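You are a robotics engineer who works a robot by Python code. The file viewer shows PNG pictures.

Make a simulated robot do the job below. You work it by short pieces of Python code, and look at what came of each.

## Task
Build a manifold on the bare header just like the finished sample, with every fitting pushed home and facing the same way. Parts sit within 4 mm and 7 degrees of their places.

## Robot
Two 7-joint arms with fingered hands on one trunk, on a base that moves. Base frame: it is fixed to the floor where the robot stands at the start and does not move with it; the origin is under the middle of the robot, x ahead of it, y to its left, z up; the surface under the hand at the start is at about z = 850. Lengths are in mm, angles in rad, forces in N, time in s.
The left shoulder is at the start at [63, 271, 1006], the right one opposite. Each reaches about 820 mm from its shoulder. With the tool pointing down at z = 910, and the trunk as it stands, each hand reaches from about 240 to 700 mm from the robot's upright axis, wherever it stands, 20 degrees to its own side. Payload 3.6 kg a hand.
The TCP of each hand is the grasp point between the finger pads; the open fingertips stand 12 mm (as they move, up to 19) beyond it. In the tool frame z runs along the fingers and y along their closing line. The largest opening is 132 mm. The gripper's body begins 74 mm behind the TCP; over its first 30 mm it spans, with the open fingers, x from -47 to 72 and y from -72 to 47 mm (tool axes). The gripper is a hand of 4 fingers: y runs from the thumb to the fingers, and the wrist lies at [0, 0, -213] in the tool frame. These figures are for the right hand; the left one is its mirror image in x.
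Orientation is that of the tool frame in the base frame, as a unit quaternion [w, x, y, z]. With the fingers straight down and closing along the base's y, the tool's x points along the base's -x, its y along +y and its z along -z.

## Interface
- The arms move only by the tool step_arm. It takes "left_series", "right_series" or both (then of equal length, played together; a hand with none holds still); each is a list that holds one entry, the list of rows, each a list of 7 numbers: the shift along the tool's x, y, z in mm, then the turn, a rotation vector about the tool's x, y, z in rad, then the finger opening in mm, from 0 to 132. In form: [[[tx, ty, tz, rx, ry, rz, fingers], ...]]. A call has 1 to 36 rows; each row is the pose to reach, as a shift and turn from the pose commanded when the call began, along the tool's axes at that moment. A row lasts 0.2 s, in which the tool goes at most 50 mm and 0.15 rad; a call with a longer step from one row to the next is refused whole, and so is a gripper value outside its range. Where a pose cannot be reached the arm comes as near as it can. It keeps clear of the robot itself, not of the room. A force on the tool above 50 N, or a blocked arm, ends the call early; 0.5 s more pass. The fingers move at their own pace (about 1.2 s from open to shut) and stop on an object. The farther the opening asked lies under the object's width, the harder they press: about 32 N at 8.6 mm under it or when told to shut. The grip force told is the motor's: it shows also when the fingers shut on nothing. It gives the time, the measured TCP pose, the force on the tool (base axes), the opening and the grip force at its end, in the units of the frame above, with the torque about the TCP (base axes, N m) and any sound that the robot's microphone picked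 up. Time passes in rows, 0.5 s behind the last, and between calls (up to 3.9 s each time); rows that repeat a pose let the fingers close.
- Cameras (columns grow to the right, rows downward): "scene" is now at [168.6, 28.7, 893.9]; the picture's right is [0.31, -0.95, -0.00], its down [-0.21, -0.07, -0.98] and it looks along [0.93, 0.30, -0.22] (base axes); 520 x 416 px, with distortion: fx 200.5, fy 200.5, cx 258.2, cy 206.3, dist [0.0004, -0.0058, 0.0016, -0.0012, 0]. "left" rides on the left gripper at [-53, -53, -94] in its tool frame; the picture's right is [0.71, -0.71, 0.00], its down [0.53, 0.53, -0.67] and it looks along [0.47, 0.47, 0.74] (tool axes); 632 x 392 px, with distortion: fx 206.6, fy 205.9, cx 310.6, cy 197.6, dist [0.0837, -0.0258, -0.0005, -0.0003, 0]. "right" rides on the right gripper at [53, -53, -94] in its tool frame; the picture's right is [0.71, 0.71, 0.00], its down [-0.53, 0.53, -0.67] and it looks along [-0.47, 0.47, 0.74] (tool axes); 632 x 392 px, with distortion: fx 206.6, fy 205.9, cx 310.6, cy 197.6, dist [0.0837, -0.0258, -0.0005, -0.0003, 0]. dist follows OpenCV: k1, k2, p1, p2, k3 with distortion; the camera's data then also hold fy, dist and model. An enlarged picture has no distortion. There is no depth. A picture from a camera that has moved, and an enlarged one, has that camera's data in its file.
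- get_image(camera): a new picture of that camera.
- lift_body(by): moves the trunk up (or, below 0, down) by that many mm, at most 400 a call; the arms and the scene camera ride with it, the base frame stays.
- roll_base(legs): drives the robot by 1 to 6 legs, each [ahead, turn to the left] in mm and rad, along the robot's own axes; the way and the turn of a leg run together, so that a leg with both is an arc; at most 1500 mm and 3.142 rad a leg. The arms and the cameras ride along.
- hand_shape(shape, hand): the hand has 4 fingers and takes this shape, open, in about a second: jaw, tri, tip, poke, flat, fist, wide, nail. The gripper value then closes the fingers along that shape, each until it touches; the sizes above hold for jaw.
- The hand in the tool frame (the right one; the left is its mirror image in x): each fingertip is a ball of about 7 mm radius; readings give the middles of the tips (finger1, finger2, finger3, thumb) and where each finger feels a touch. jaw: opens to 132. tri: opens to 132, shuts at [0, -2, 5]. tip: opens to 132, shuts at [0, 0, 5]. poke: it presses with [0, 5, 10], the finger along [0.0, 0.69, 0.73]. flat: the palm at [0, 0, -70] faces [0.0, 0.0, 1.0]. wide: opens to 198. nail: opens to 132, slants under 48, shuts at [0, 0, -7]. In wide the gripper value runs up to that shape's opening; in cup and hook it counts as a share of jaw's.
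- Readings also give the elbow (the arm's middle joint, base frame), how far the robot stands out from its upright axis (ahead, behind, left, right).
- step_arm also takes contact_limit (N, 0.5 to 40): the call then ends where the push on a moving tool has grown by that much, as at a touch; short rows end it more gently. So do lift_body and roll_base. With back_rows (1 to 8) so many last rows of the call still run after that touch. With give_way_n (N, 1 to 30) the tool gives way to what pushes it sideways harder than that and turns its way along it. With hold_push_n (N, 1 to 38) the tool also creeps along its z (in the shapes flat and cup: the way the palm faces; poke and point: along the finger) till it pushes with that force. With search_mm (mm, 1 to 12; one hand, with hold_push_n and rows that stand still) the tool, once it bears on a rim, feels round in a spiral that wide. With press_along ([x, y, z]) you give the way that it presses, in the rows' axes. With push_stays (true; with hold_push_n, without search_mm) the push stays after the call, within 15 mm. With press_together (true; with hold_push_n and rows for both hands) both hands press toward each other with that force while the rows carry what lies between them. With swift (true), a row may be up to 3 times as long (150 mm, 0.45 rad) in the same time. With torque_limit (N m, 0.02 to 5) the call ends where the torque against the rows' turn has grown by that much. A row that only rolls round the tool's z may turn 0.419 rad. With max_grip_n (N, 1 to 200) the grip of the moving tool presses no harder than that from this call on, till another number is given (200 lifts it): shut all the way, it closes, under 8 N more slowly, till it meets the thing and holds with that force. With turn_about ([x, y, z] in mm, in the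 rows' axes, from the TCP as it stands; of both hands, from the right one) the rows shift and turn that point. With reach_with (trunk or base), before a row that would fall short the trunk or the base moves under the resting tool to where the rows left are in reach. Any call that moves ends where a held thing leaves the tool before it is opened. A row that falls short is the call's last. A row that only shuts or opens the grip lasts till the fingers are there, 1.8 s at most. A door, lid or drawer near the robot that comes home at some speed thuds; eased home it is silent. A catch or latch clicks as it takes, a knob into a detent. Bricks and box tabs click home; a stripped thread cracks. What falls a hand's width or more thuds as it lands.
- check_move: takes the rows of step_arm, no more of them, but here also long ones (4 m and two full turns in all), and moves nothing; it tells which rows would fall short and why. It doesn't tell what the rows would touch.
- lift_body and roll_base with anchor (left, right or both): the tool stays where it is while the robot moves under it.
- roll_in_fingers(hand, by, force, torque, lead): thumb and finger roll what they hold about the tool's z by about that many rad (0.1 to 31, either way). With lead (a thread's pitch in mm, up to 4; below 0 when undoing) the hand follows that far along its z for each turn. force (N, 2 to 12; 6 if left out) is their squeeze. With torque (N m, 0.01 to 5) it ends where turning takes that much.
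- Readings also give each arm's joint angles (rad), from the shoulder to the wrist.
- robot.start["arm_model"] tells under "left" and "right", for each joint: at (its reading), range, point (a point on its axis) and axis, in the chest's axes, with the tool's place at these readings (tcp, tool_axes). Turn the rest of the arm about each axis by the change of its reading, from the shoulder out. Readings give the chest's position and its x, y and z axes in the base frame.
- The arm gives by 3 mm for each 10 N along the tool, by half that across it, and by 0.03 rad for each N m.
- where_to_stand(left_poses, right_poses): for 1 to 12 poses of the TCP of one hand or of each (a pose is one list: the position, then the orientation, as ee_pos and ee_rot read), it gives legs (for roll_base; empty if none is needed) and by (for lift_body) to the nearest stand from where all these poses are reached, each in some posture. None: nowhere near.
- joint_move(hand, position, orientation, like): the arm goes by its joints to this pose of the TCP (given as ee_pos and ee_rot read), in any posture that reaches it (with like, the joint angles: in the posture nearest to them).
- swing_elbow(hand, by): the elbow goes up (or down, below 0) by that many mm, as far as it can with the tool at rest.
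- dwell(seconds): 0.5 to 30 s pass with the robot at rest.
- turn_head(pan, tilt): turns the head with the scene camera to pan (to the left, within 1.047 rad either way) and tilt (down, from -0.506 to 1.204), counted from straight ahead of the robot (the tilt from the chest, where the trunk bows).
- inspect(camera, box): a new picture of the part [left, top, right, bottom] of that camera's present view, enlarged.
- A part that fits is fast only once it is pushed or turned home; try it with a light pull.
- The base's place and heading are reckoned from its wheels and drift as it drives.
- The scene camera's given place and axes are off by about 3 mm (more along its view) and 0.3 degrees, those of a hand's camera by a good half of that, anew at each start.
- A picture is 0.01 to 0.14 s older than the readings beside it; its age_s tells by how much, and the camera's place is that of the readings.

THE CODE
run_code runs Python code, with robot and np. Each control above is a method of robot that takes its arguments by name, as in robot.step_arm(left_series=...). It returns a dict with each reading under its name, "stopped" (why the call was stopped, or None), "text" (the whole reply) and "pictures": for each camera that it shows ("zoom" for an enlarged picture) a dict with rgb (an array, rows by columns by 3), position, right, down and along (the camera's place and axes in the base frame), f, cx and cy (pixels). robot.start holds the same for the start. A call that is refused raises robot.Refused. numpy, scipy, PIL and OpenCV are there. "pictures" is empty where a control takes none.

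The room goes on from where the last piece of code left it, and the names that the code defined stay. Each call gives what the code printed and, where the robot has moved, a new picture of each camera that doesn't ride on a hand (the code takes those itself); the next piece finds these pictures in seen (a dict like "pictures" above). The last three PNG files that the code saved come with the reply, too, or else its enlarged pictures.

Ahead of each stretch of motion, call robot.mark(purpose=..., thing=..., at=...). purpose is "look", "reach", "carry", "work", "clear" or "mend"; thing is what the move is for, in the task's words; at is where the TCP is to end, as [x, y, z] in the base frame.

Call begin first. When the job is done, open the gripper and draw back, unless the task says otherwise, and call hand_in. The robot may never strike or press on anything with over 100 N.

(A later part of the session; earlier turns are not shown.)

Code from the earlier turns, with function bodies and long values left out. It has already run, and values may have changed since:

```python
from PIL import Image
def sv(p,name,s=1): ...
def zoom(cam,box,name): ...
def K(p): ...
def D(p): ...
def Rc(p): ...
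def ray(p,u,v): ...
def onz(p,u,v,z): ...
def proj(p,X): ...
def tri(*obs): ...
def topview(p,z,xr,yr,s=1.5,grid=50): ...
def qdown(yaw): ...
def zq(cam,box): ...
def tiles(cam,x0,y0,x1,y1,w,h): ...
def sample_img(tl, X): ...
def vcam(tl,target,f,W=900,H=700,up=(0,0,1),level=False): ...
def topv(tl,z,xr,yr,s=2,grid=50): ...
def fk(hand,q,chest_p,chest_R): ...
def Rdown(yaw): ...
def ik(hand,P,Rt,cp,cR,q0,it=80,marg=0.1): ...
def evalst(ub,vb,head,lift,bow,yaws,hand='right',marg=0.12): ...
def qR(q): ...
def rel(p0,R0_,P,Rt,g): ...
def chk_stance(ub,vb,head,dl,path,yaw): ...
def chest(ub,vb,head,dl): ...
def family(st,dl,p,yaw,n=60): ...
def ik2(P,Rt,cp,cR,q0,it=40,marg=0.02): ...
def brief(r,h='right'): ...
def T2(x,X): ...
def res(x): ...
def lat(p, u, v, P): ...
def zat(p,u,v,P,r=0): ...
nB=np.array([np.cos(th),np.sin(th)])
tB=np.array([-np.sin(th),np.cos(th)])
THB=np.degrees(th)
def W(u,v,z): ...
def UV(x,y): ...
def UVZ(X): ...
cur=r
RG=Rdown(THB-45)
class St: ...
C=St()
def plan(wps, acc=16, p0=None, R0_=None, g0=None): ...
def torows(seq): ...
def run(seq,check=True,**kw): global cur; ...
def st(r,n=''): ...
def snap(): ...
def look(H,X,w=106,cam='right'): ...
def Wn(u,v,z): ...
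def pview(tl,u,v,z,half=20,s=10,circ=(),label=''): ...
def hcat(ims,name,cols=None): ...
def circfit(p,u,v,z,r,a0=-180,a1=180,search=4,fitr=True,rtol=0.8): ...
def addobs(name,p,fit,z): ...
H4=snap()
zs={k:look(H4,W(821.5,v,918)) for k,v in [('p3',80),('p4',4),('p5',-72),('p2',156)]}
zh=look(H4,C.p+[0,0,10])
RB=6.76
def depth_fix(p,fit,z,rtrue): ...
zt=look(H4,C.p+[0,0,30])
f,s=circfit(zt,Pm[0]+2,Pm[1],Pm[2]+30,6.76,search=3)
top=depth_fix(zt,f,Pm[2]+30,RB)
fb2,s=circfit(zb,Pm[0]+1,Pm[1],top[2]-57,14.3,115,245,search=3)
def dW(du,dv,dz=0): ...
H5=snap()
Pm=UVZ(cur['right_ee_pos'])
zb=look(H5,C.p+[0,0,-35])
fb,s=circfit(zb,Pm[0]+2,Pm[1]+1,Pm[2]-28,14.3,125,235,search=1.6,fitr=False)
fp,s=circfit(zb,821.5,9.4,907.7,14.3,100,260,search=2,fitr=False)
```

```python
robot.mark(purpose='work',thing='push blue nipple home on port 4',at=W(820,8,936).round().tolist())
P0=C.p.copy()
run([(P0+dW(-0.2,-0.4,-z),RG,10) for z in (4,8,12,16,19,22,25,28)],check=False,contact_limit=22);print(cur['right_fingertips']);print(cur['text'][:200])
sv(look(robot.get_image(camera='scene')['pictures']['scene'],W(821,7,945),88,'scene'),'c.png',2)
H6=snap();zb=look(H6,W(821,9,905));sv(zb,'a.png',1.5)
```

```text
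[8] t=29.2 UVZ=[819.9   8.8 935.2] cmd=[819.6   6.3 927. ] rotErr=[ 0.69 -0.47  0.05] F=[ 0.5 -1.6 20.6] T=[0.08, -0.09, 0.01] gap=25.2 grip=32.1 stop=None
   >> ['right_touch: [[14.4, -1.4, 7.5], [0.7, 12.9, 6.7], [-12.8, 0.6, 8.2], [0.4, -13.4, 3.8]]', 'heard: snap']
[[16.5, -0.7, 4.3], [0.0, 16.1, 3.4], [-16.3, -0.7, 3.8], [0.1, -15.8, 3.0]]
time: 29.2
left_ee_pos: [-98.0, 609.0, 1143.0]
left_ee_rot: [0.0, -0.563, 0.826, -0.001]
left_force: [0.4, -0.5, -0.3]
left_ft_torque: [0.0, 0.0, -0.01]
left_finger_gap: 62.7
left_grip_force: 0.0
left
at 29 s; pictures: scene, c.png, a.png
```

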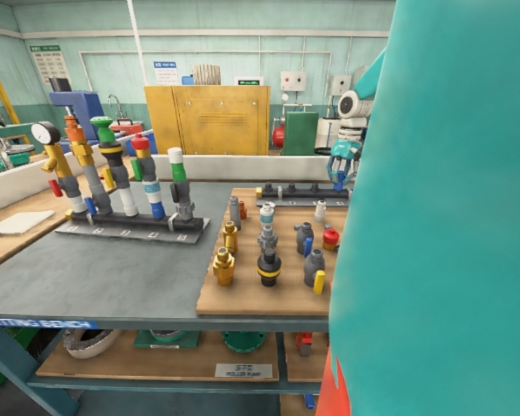

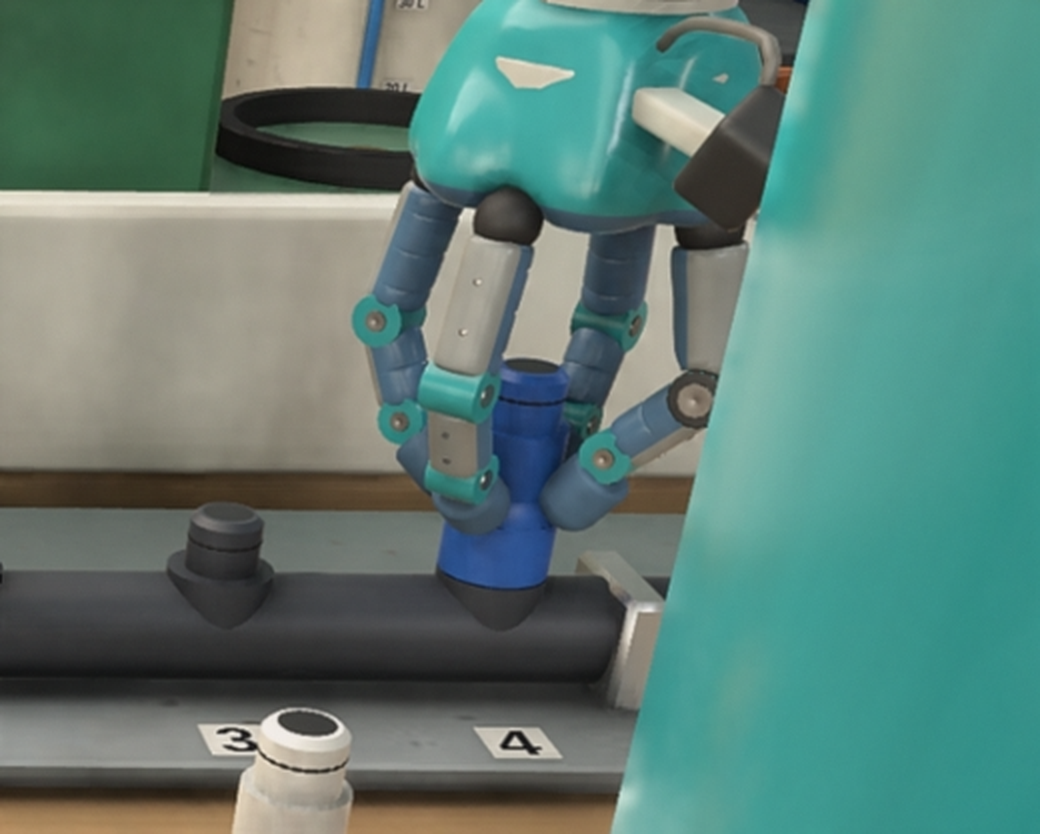

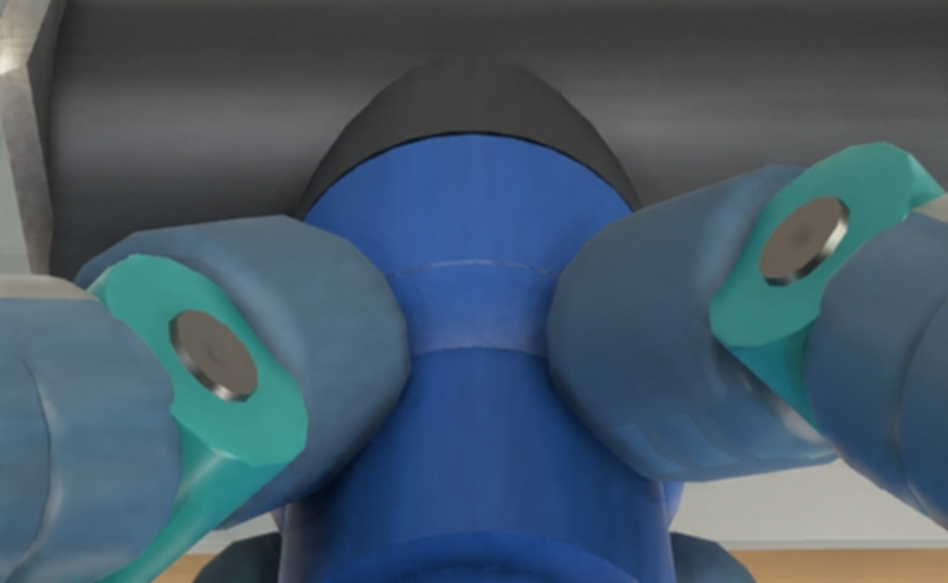

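```python
C.p=C.p+dW(-0.1,2.1,0)   # steady offset between my bookkeeping and the readings
def release_rows(zseat,gopen,unload=True):
    P=C.p.copy();P[2]=zseat-0.5
    return P,[(P,C.R,C.g),(P,C.R,gopen)]
robot.mark(purpose='clear',thing='blue nipple',at=W(820,8,990).round().tolist())
P,rows=release_rows(935.2,48)
seq=rows+plan([(P+[0,0,62],None,52,30,(22,40)),(W(693,95,985),None,54,46,(40,25)),(W(693,95,950),None,54,25)],p0=P,g0=48)
run(seq)
robot.mark(purpose='reach',thing='short white nipple',at=W(693,95,950).round().tolist())
cur=robot.lift_body(by=140,anchor='right');st(cur);print(cur['chest position'],cur['right_joint angles'],cur['trunk travel left (down, up)'])
H=snap();sv(H,'b.png',2)
```

```text
[11] t=32.6 UVZ=[692.3  95.2 950. ] cmd=[693.  95. 950.] rotErr=[ 0.22 -0.07  0.16] F=[ 0.1 -0.   0.2] T=[0.01, -0.03, -0.01] gap=54.0 grip=0.0 stop=None
[] t=35.4 UVZ=[693.3  94.2 949.2] cmd=[693.  95. 950.] rotErr=[ 0.22 -0.07  0.16] F=[-0.1 -0.4  0.2] T=[0.0, -0.03, 0.0] gap=54.0 grip=0.1 stop=None
[58.8, 207.9, 1396.4] [1.007, 1.639, -2.155, 1.801, 1.45, -0.37, 0.66] [-672.0, 3.0]
at 35 s; pictures: scene, b.png
```

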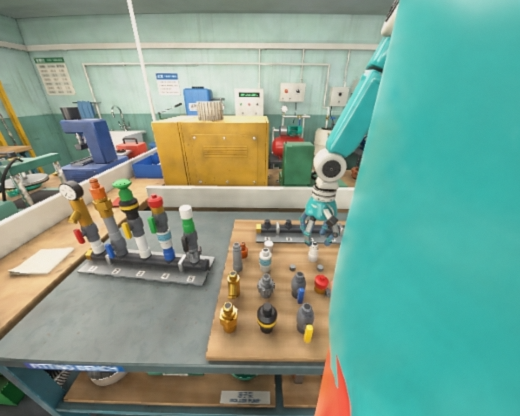

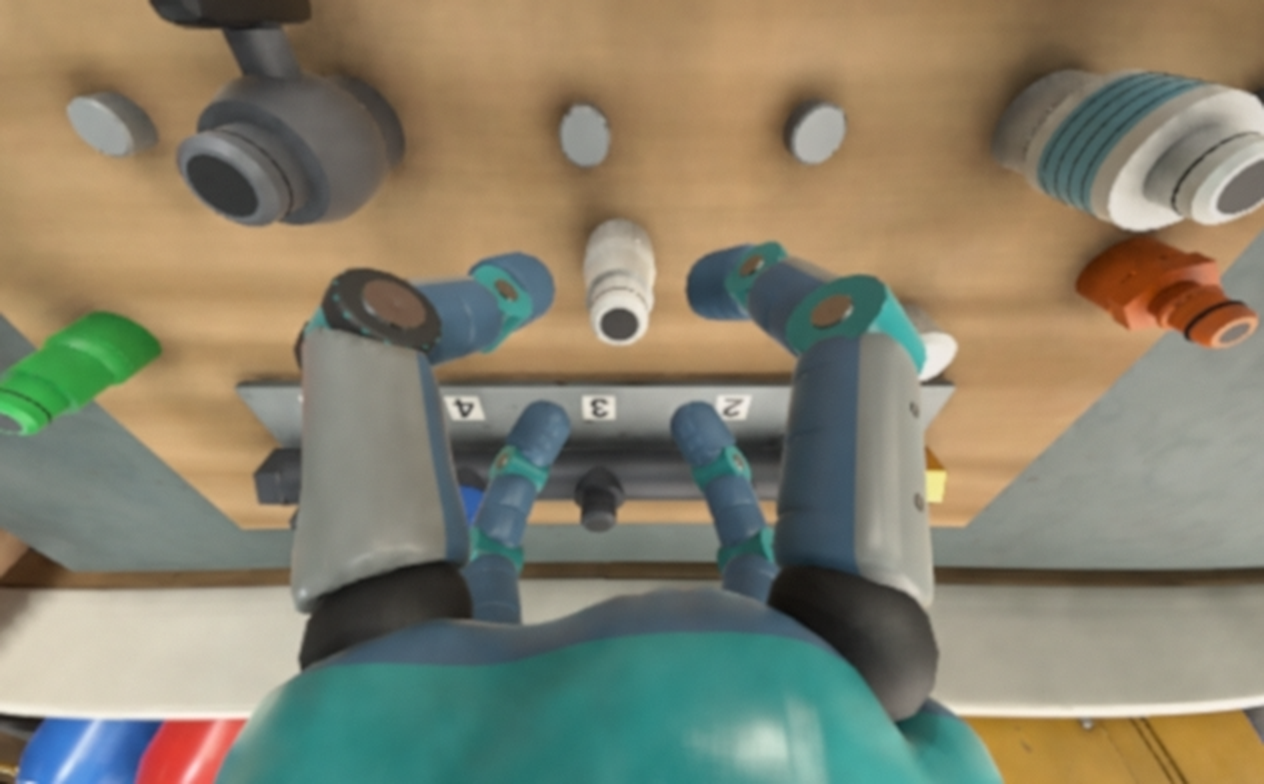

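```python
RB=6.75;ZB=863.7;AX=np.array([76.0,0.4])
def bore(H,u,v,z,search=4,arc=(-180,180),r=RB,name='',ims=None,fitr=True):
    p=look(H,W(u,v,z));f,s=circfit(p,u,v,z,r,*arc,search=search,fitr=fitr,rtol=0.5)
    d=depth_fix(p,f,z,r);print(name,'at z',z,f,'score',s,'by size',d)
    if ims is not None: ims.append(pview([p],u,v,z,half=24,s=8,circ=[f],label=name))
    return f,d,p
def axis(H): return UVZ(H['position'])[:2]+AX
ims=[]
f,d,_=bore(H,694,95,ZB+57,name='Ws',ims=ims);print('offset',f[:2]-axis(H))
bore(H,650,3,ZB+70,name='Vk',ims=ims,search=5)
bore(H,821.7,84,922.7,name='p3',ims=ims)
hcat(ims,'a.png')
```

```text
Ws at z 920.7 [695.52  94.69   6.68] score 3.13 by size [696.32  94.69 919.44]
offset [ 0.25413521 -0.73912706]
Vk at z 933.7 [651.27   3.26   6.71] score 2.33 by size [651.46   2.71 933.06]
p3 at z 922.7 [819.98  83.18   6.77] score 1.07 by size [819.39  83.22 923.05]
at 35 s; pictures: a.png
```

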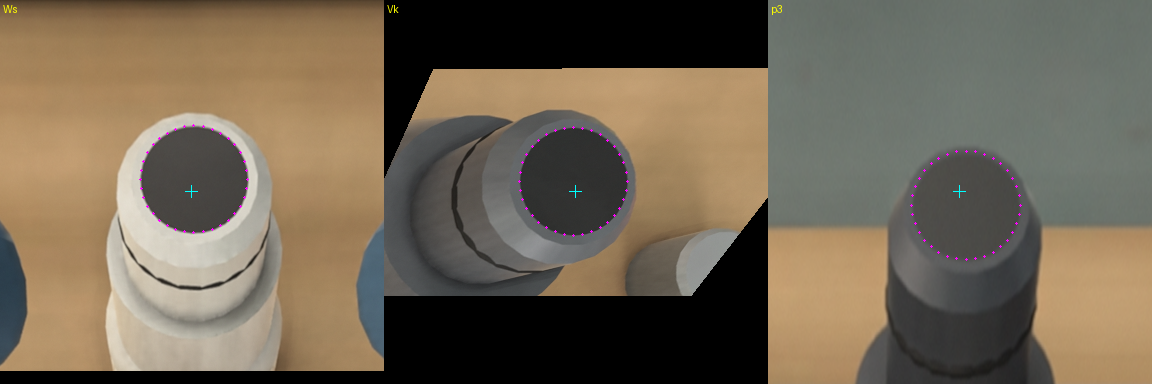

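```python
def grasp(name,off,z,gpre,gclose,R=None):
    P=C.p+dW(*off);P[2]=z
    robot.mark(purpose='reach',thing=name,at=P.round().tolist())
    mid=P.copy();mid[2]=C.p[2]-0.5*(C.p[2]-z)
    seq=plan([(mid,R,None,30,5),(P,None,gpre,30)]);seq+=[(P,seq[-1][1],gclose)]
    r=run(seq);print('   tips',r['right_fingertips']);return r
def ntouch(r): return sum(1 for t in (r.get('right_touch') or []) if t is not None and len(t)==3)
r=grasp('short white nipple',(0.5,-0.7),892.5,42,10);ZG=r['right_ee_pos'][2]
assert ntouch(r)==4
PORT={1:(820.9,233.6),2:(821.2,158.7),3:(821.5,83.8),4:(821.8,8.9),5:(822.1,-66)}  # as the hand camera sees them
TOFF=np.array([-2.0,-0.3])
def ptcp(i,z): return W(PORT[i][0]+TOFF[0],PORT[i][1]+TOFF[1],z)
robot.mark(purpose='carry',thing='short white nipple to port 1',at=ptcp(1,958).round().tolist())
up=C.p.copy();up[2]=975
run(plan([(up,None,None,35,(45,50)),(ptcp(1,980),None,None,46,(35,18)),(ptcp(1,958),None,None,18)]))
H=snap();sv(H,'b.png',2)
def held(H,L,ztop_guess,r_bot=14.3,arc=(125,235),ims=None,usetop=True):
    ax=axis(H);cz=H['position'][2]
    if usetop:
        f,d,p=bore(H,ax[0]+1,ax[1],ztop_guess,search=3.5,name='held top',ims=ims);zb=d[2]-L
        print('   top rel axis',(d[:2]-ax).round(2),'top below cam',round(cz-d[2],1))
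    else: zb=ztop_guess-L
    p=look(H,W(ax[0]-8,ax[1],zb-3));fb,s=circfit(p,ax[0]-0.5,ax[1],zb,r_bot,*arc,search=2.4,fitr=False)
    print('held bottom z',round(zb,1),fb,s,'rel axis',(fb[:2]-ax).round(2))
    if ims is not None: ims.append(pview([p],ax[0],ax[1],zb,half=24,s=8,circ=[fb],label='held bottom'))
    return fb[:2],zb
def ring(H,u,v,z,r,arc=(100,260),ims=None,name='ring',search=3):
    p=look(H,W(u-5,v,z));f,s=circfit(p,u,v,z,r,*arc,search=search,fitr=False);print(name,z,f,s)
    if ims is not None: ims.append(pview([p],u,v,z,half=24,s=8,circ=[f],label=name))
    return f[:2]
ims=[];hb,zb=held(H,57,H['position'][2]-64.5,ims=ims);t=ring(H,*PORT[1],907.7,14.3,ims=ims)
f,d,_=bore(H,*PORT[2],922.7,name='p2',ims=ims);print('offset',t-hb,'gap',zb-922.7);hcat(ims,'a.png')
```

```text
[5] t=37.7 UVZ=[693.2  94.8 893.2] cmd=[693.5  94.3 892.5] rotErr=[ 0.22 -0.07  0.16] F=[ 0.2 -0.4 -0.4] T=[-0.03, -0.01, -0.02] gap=22.5 grip=8.8 stop=None
   >> ['right_touch: [[12.5, 0.6, 6.6], [0.3, 12.5, 5.7], [-12.7, 0.4, 6.5], [0.5, -12.1, 5.8]]']
   tips [[17.2, 0.5, 4.4], [0.9, 17.0, 5.2], [-17.1, 0.0, 4.6], [-0.2, -17.0, 5.1]]
[9] t=40.0 UVZ=[818.4 234.  958.7] cmd=[818.9 233.3 958. ] rotErr=[0.14 0.07 0.16] F=[-0.3  0.2 -0.4] T=[0.0, -0.02, -0.02] gap=23.6 grip=27.1 stop=None
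   >> ['right_touch: [[13.0, 0.0, 5.5], [0.3, 12.7, 6.1], [-12.5, 0.1, 6.3], [-0.1, -11.8, 4.0]]']
held top at z 986.4000000000001 [821.71 235.12   6.77] score 2.72 by size [821.48 235.12 986.59]
   top rel axis [1.2  0.44] top below cam 64.3
held bottom z 929.6 [819.84 234.66  14.3 ] 3.05 rel axis [-0.44 -0.02]
ring 907.7 [819.48 234.32  14.3 ] 1.32
p2 at z 922.7 [820.36 159.29   6.67] score 1.21 by size [821.27 158.39 921.16]
offset [-0.36 -0.34] gap 6.889999999999986
at 40 s; pictures: scene, b.png, a.png
```

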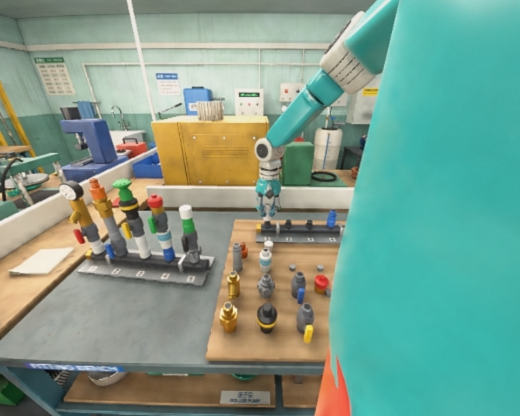

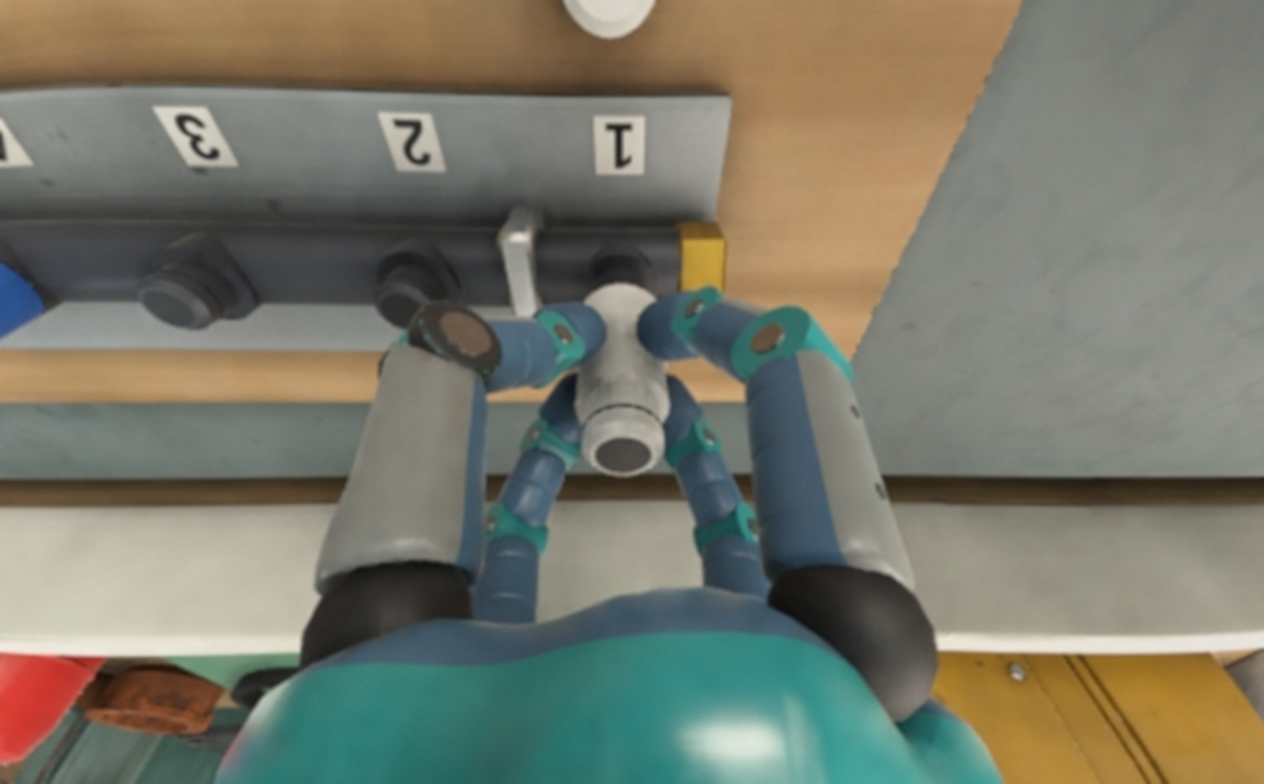

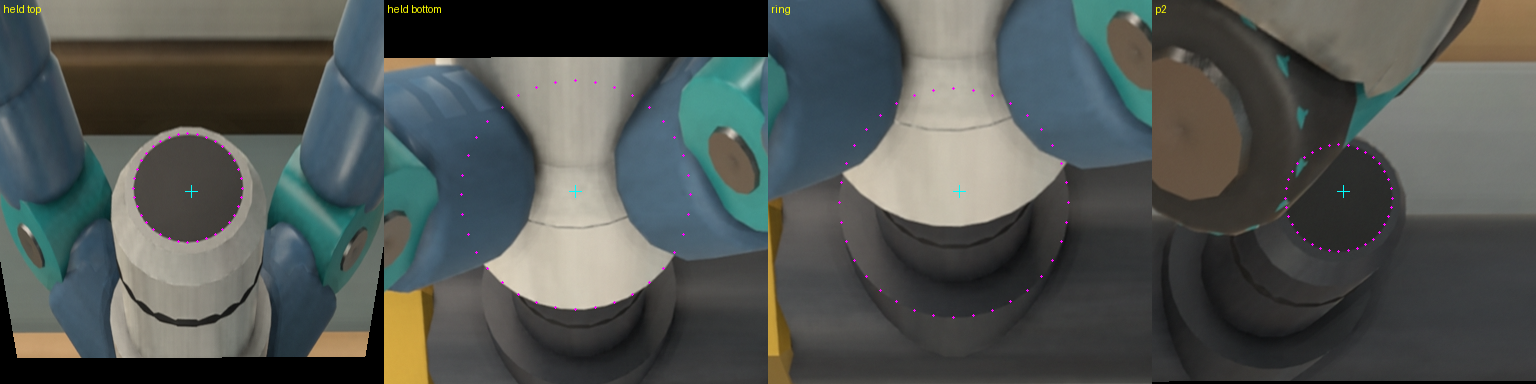

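```python
def push(name,off,zseat,extra=8,limit=28,R=None):
    P0=C.p+dW(*off);R=C.R if R is None else R
    robot.mark(purpose='work',thing='push '+name+' home',at=[round(P0[0]),round(P0[1]),round(zseat)])
    zs=[];z=C.p[2]-3
    while z>zseat+3: zs.append(z);z-=4.8
    zs+=list(np.linspace(min(z+1,zseat+2),zseat-extra,3))
    r=run([(np.r_[P0[:2],z],R,C.g) for z in zs],check=False,contact_limit=limit)
    if r['stopped']:
        C.p=np.array(r['right_ee_pos'])-np.array(r['right_force'])*[0.15,0.15,0.35]
    return r
def seam(u,v,z,name='a.png',scene=True):
    H=snap();p=look(H,W(u-10,v,z));ims=[Image.fromarray(p['rgb']).rotate(180)]
    if scene:
        S=robot.get_image(camera='scene')['pictures']['scene'];ims.append(Image.fromarray(look(S,W(u,v,z+15),88,'scene')['rgb']))
    hcat(ims,name);return H
r=push('short white nipple',(-0.2,-0.3),936)
H=seam(*PORT[1],907.7)
```

```text
[7] t=41.7 UVZ=[818.5 231.7 934.9] cmd=[818.7 233.  928. ] rotErr=[ 0.25 -0.33  0.05] F=[-5.  -2.5 17.1] T=[0.03, 0.03, 0.03] gap=23.7 grip=32.0 stop=None
   >> ['right_touch: [[13.3, -0.8, 7.1], [1.7, 13.9, 7.3], [-12.1, 0.9, 7.1], [-0.3, -11.6, 3.8]]', 'heard: snap']
at 42 s; pictures: scene, a.png
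```

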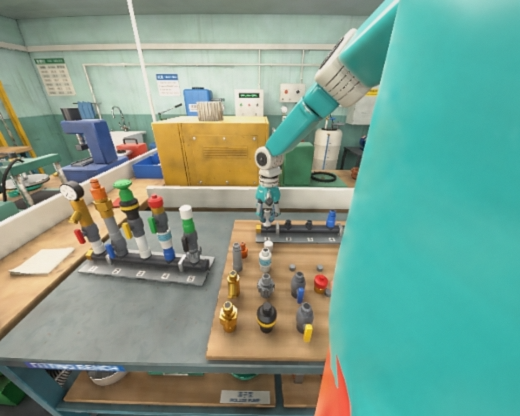

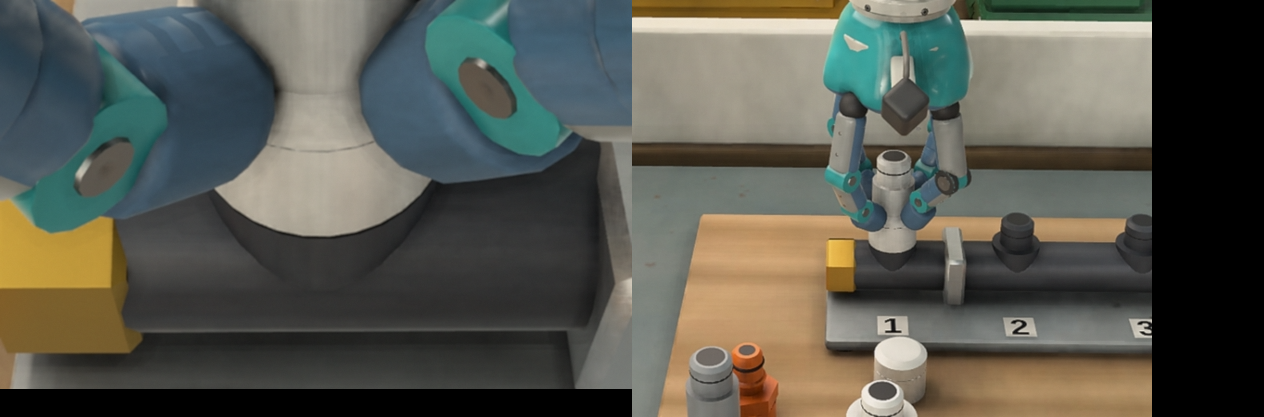

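```python
def leave_to(prev,zseat,gopen,zclear,name,u,v,zpre,gpre,via=None,R=None,zover=None):
    P,rows=release_rows(zseat,gopen)
    robot.mark(purpose='clear',thing=prev,at=[round(P[0]),round(P[1]),round(zclear)])
    top=P.copy();top[2]=zclear+18
    zo=zover if zover is not None else zpre+30
    wps=[(top,None,gopen+3,32,(20,40))]+[(W(*w),None,None,46,50) for w in (via or [])]+[(W(u,v,zo),R,gpre,46,(50,zo-zpre-4)),(W(u,v,zpre),None,gpre,25)]
    seq=rows+plan(wps,p0=P,g0=gopen)
    t=robot.check_move(right_series=[torows(seq)])['text'].split('\n')[0]
    if 'every row is in reach' not in t: print('NOT RUN:',t);raise RuntimeError('reach')
    # let go and draw up, then go on to the next part in the same flow
    return run(seq,check=False)
r=leave_to('short white nipple',935,48,982,'grey union',562.5,241.5,955,66)
H=snap();sv(H,'b.png',2);ims=[]
f,d,_=bore(H,564,242,ZB+61.5,name='union',ims=ims);print('offset',f[:2]-axis(H),cur['right_joint angles'])
bore(H,565,162,ZB+70,name='Vb',ims=ims);bore(H,565,322,ZB+70,name='Y',ims=ims);hcat(ims,'a.png')
```

```text
[13] t=45.5 UVZ=[562.  240.7 956. ] cmd=[562.5 241.5 955. ] rotErr=[ 0.11 -0.04  0.05] F=[-0.6  0.6 -0.2] T=[-0.01, -0.01, -0.02] gap=64.8 grip=0.2 stop=None
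union at z 925.2 [566.07 241.76   6.72] score 2.34 by size [566.42 241.76 924.65]
offset [1.41645299 0.03776837] [1.136, 1.326, -2.044, 2.089, 0.963, -0.724, 1.531]
Vb at z 933.7 [561.48 159.96   6.66] score 0.85 by size [562.46 158.86 932.14]
Y at z 933.7 [562.23 320.73   6.66] score 0.67 by size [563.22 321.8  932.14]
at 45 s; pictures: scene, b.png, a.png
```

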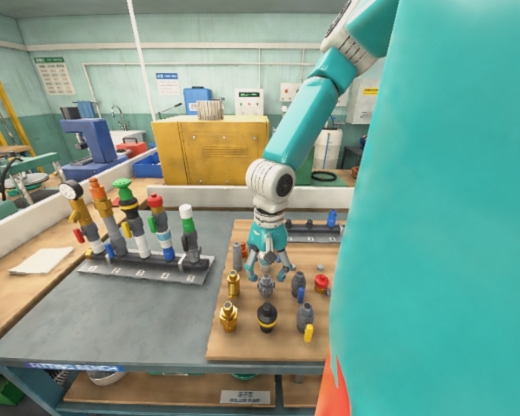

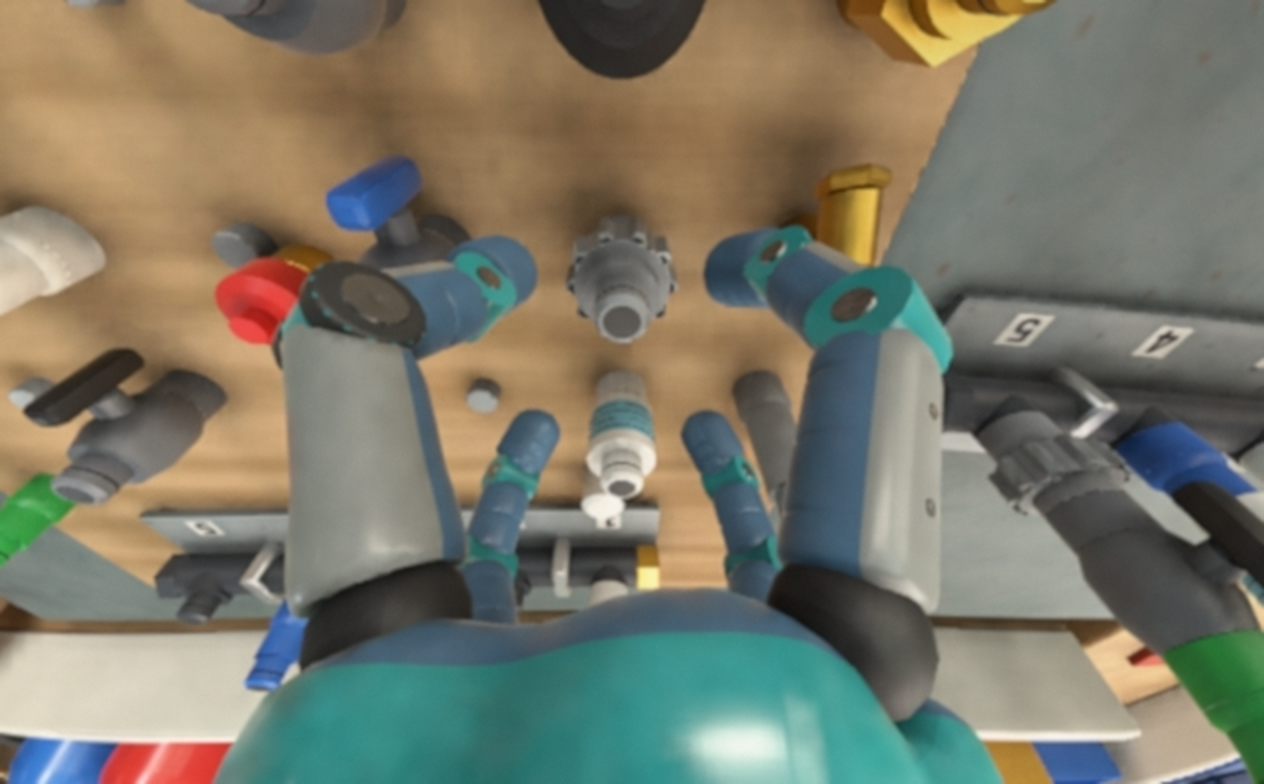

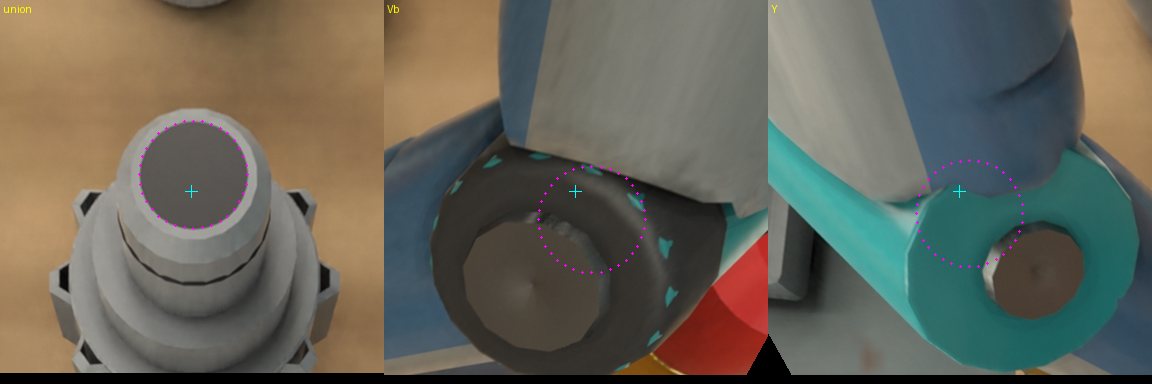

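```python
r=grasp('grey union',(1.5,0.0),896.5,56,22);ZG=r['right_ee_pos'][2]
assert ntouch(r)==4
def carry(name,port,zhover,zlift,zcruise=None,via=None,R=None,straight=26):
    robot.mark(purpose='carry',thing=f'{name} to port {port}',at=ptcp(port,zhover).round().tolist())
    up=C.p.copy();up[2]=zlift;zc=zcruise or zhover+25
    wps=[(up,None,None,32,(zlift-C.p[2]-straight,55))]+[(W(*w),None,None,46,50) for w in (via or [])]+[(ptcp(port,zc),R,None,46,(40,zc-zhover-5)),(ptcp(port,zhover),None,None,18)]
    r=run(plan(wps));print('   tips',r['right_fingertips']);return r
r=carry('grey union',5,962,1000,1000)
H=snap();sv(H,'b.png',2)
ims=[];hb,zb=held(H,61,H['position'][2]-64.5,ims=ims);t=ring(H,*PORT[5],907.7,14.3,ims=ims)
print('offset',t-hb,'gap',zb-922.7);hcat(ims,'a.png')
```

```text
[5] t=47.5 UVZ=[563.6 240.8 896.9] cmd=[564.  241.5 896.5] rotErr=[ 0.11 -0.04  0.05] F=[0.7 0.1 0.1] T=[-0.04, 0.01, -0.01] gap=38.2 grip=32.7 stop=None
   >> ['right_touch: [[21.6, -0.3, 5.7], [0.1, 22.4, 5.0], [-22.2, -0.1, 4.5], [-0.1, -20.9, 3.6]]']
   tips [[24.7, -0.2, 4.6], [-0.6, 26.3, 4.8], [-24.7, 0.1, 5.0], [0.0, -23.8, 4.0]]
[16] t=51.1 UVZ=[820.1 -65.2 961.6] cmd=[820.1 -66.3 962. ] rotErr=[0.25 0.04 0.05] F=[ 0.2  0.3 -0.5] T=[-0.01, 0.01, 0.02] gap=38.5 grip=32.6 stop=None
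   >> ['right_touch: [[21.7, -1.0, 4.7], [0.1, 22.0, 4.8], [-22.8, 0.1, 5.2], [0.6, -20.4, 4.0]]']
   tips [[24.7, -0.2, 4.6], [-0.6, 26.3, 4.8], [-24.7, 0.1, 5.0], [0.0, -23.8, 4.0]]
held top at z 990.0 [824.54 -65.14   6.81] score 2.31 by size [823.85 -65.15 990.57]
   top rel axis [1.6  0.35] top below cam 63.9
held bottom z 929.6 [822.19 -65.77  14.3 ] 2.29 rel axis [-0.06 -0.27]
ring 907.7 [820.97 -66.83  14.3 ] 1.15
offset [-1.22 -1.06] gap 6.8700000000000045
at 51 s; pictures: scene, b.png, a.png
```

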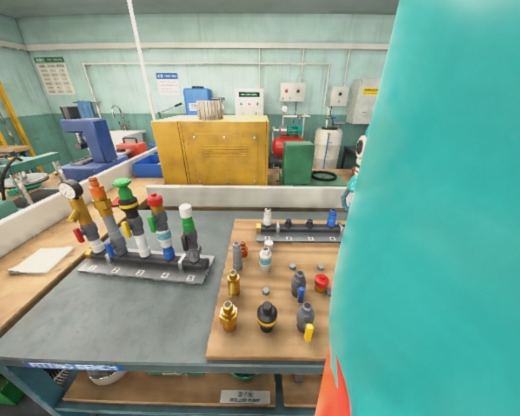

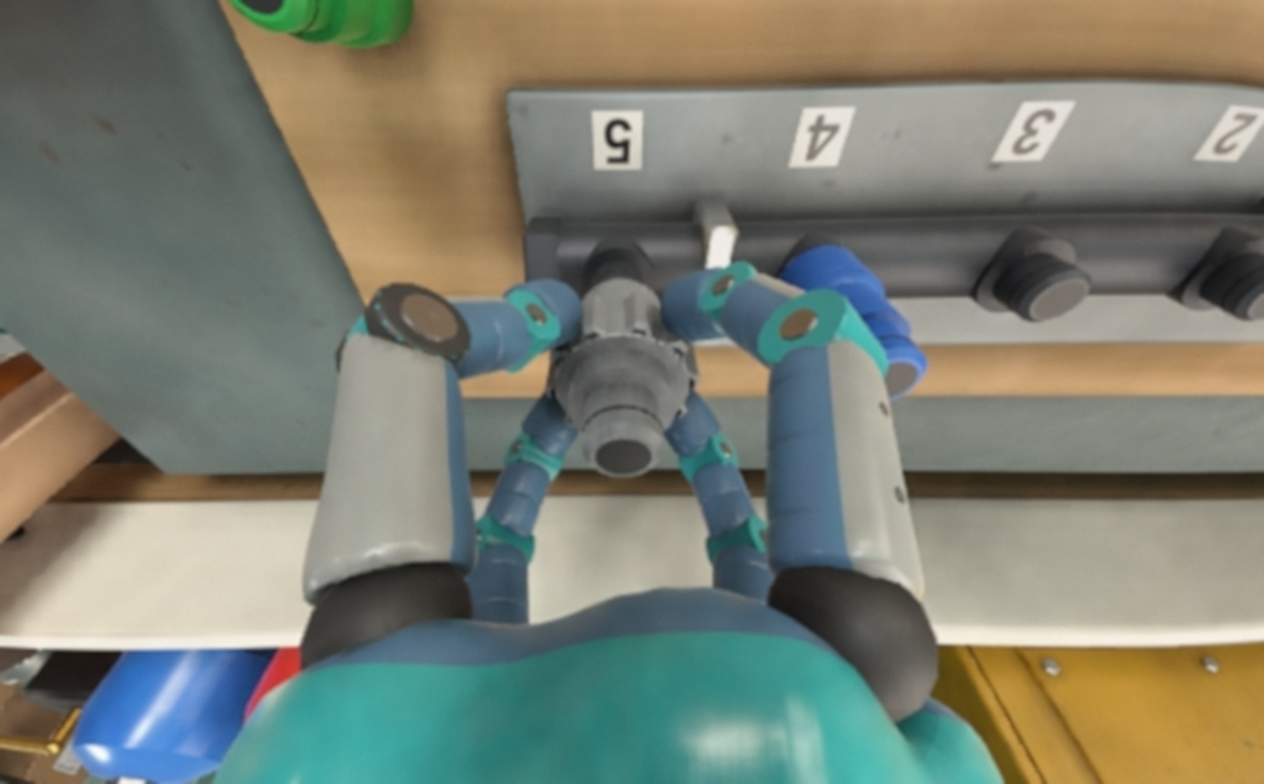

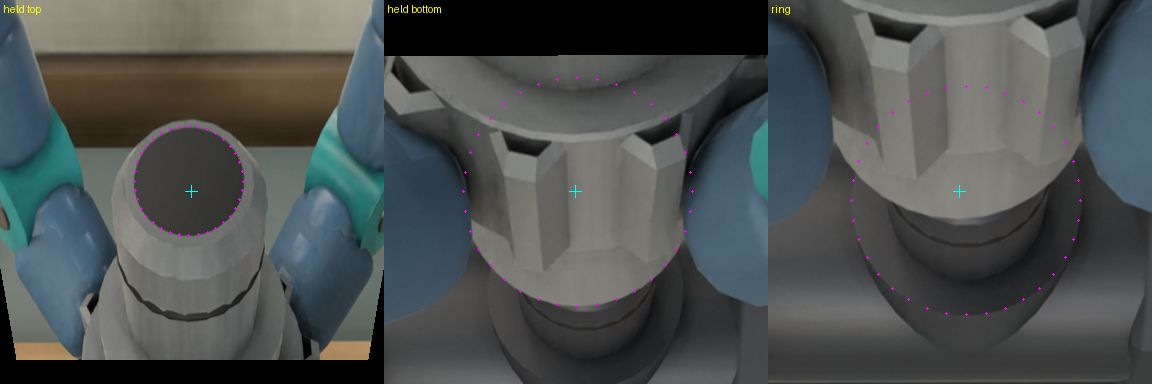

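```python
r=push('grey union',(-1.0,-1.0),939,R=Rdown(THB-45-4.5))
H=seam(*PORT[5],907.7,scene=False)
```

```text
[7] t=53.0 UVZ=[819.3 -67.1 938.2] cmd=[819.1 -67.3 931. ] rotErr=[ 0.13 -0.3  -0.05] F=[-4.4  3.9 17. ] T=[0.09, 0.03, 0.0] gap=38.7 grip=32.0 stop=None
   >> ['right_touch: [[21.8, -0.1, 5.0], [0.9, 21.8, 3.8], [-21.8, 0.0, 4.0], [0.3, -21.1, 4.7]]', 'heard: snap']
at 53 s; pictures: scene, a.png
```

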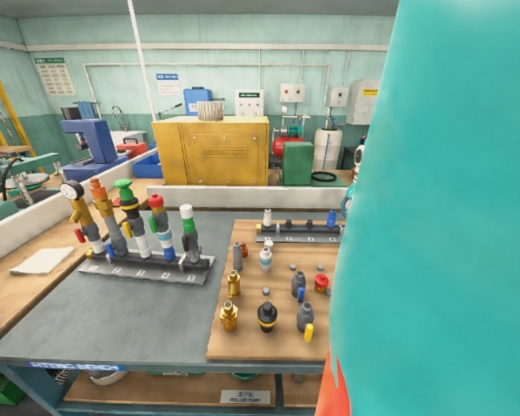

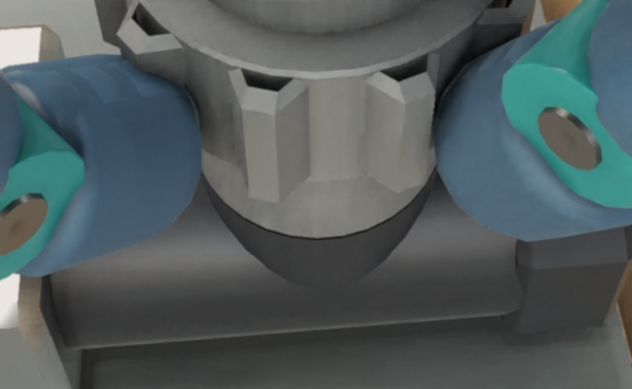

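```python
r=leave_to('grey union',938.3,58,990,'blue valve',563.8,161.8,962,60,R=RG)
H=snap();sv(H,'b.png',2);ims=[]
f,d,_=bore(H,565.5,162,ZB+70,name='Vb',ims=ims);print('offset',f[:2]-axis(H),cur['right_joint angles'])
p=look(H,W(565-34,162,ZB+57));ims.append(pview([p],f[0]-34,f[1],ZB+57,half=24,s=8,label='handle top'))
hcat(ims,'a.png')
```

```text
[15] t=57.2 UVZ=[563.5 161.7 963. ] cmd=[563.8 161.8 962. ] rotErr=[-0.04 -0.11 -0.17] F=[-0.1  0.2  0.4] T=[0.0, 0.01, -0.02] gap=59.5 grip=0.1 stop=None
Vb at z 933.7 [566.22 162.45   6.74] score 1.91 by size [566.33 162.45 933.52]
offset [0.83698494 0.25033043] [0.393, 1.557, -1.321, 2.218, 0.874, -0.86, 1.3]
at 57 s; pictures: scene, b.png, a.png
```

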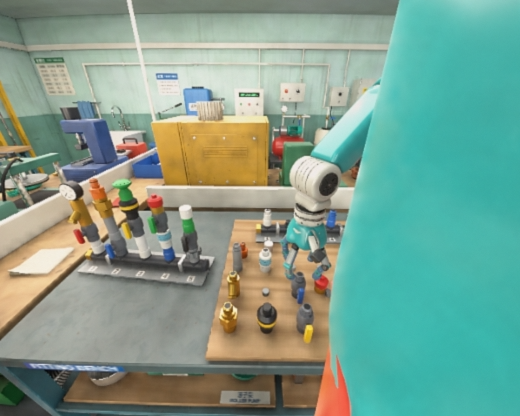

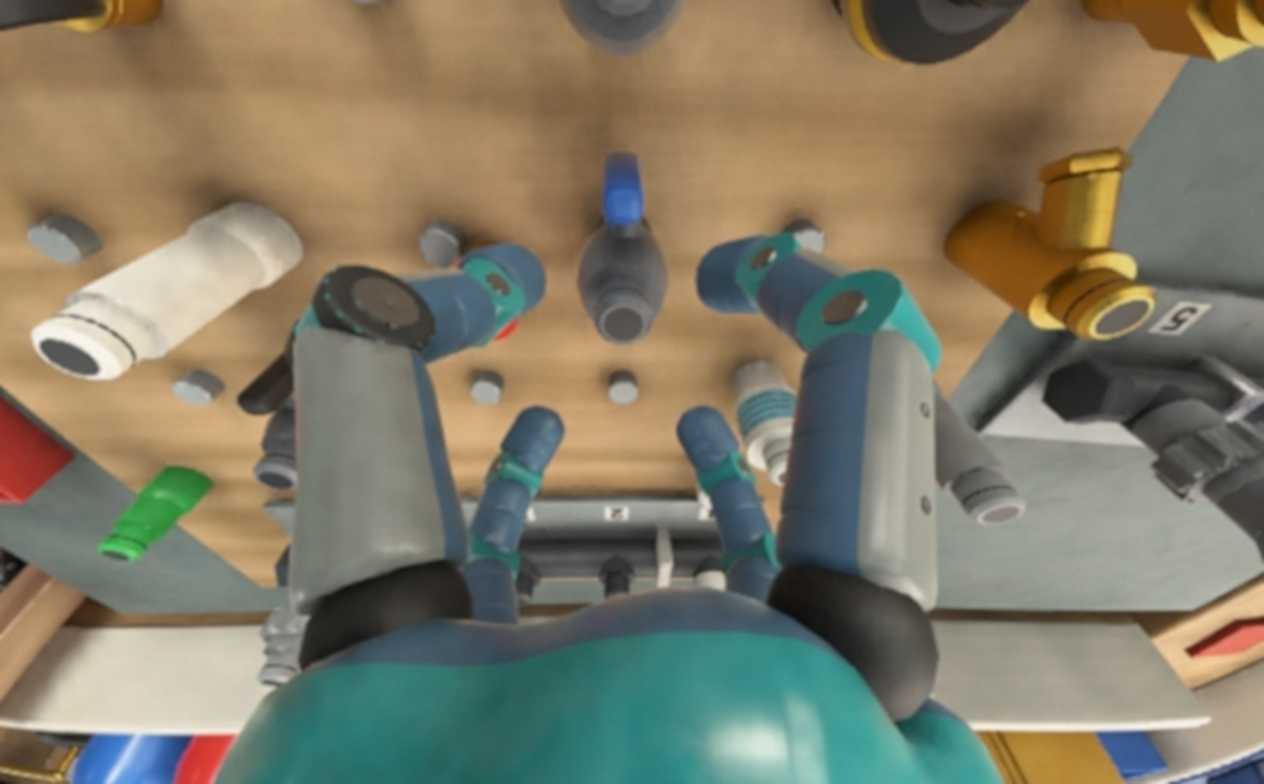

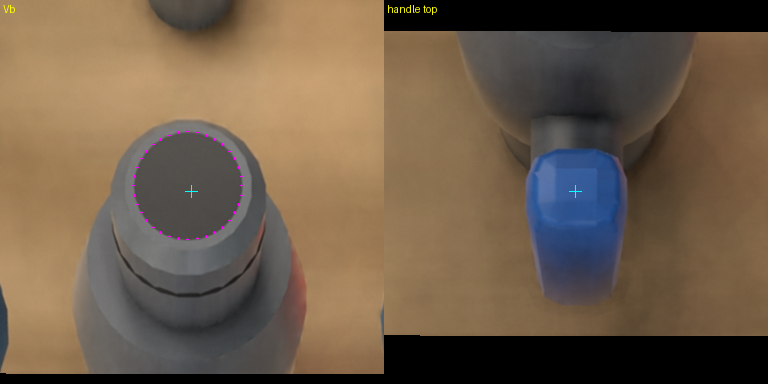

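```python
r=grasp('blue valve',(0.9,0.25),902.5,52,20);ZG=r['right_ee_pos'][2]
assert ntouch(r)==4
r=carry('blue valve',2,969,985,992)
H=snap();sv(H,'b.png',2)
def handle_yaw(H,top,ims,dz=-13,rr=34):
    # top: (u,v,z) of the bore in the camera's frame
    p=look(H,W(top[0]-rr,top[1],top[2]+dz));im=pview([p],top[0]-rr,top[1],top[2]+dz,half=24,s=8,label='handle');ims.append(im);return im
def held2(H,L,ztop_guess,ims):
    ax=axis(H);f,d,p=bore(H,ax[0]+1,ax[1],ztop_guess,search=3.5,name='held top',ims=ims)
    print('   top rel axis',(d[:2]-ax).round(2),'top below cam',round(H['position'][2]-d[2],1));return d
ims=[];d=held2(H,70,H['position'][2]-62,ims);handle_yaw(H,d,ims);ax=axis(H)
p=look(H,W(ax[0]-8,ax[1],d[2]-75));ims.append(pview([p],ax[0],ax[1],d[2]-70,half=24,s=8,circ=[(ax[0],ax[1],14.3)],label='bottom'))
ims.append(pview([p],*PORT[2],907.7,half=24,s=8,circ=[(*PORT[2],14.3)],label='boss'))
hcat(ims,'a.png');print(ax)
S=robot.get_image(camera='scene')['pictures']['scene'];sv(look(S,W(*PORT[2],945),88,'scene'),'c.png',2)
```

```text
[5] t=59.2 UVZ=[564.4 162.3 902.3] cmd=[564.7 162.1 902.5] rotErr=[-0.04 -0.11 -0.17] F=[-0.3  0.3 -0.2] T=[-0.01, 0.03, 0.03] gap=33.2 grip=22.5 stop=None
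   >> ['right_touch: [[17.7, -0.4, 5.0], [0.2, 17.4, 4.8], [-17.4, 0.1, 3.7], [0.8, -17.3, 3.5]]']
   tips [[20.6, -0.5, 4.2], [-0.3, 22.4, 4.1], [-21.0, -0.8, 4.0], [0.1, -20.1, 3.6]]
[11] t=61.7 UVZ=[820.2 158.5 969.3] cmd=[819.2 158.4 969. ] rotErr=[ 0.07 -0.14 -0.17] F=[ 0.3 -0.2 -0.3] T=[0.03, 0.0, 0.02] gap=33.3 grip=22.3 stop=None
   >> ['right_touch: [[18.1, 0.5, 2.9], [-0.6, 18.1, 4.8], [-17.8, -0.2, 4.3], [0.1, -17.7, 4.1]]']
   tips [[20.6, -0.5, 4.2], [0.0, 21.2, 3.7], [-21.0, -0.8, 4.0], [0.1, -20.1, 3.6]]
held top at z 999.5 [824.55 158.93   7.02] score 1.59 by size [ 821.53  158.93 1001.88]
   top rel axis [-0.49 -0.42] top below cam 59.6
[822.01593945 159.3514907 ]
at 62 s; pictures: scene, b.png, a.png, c.png
```

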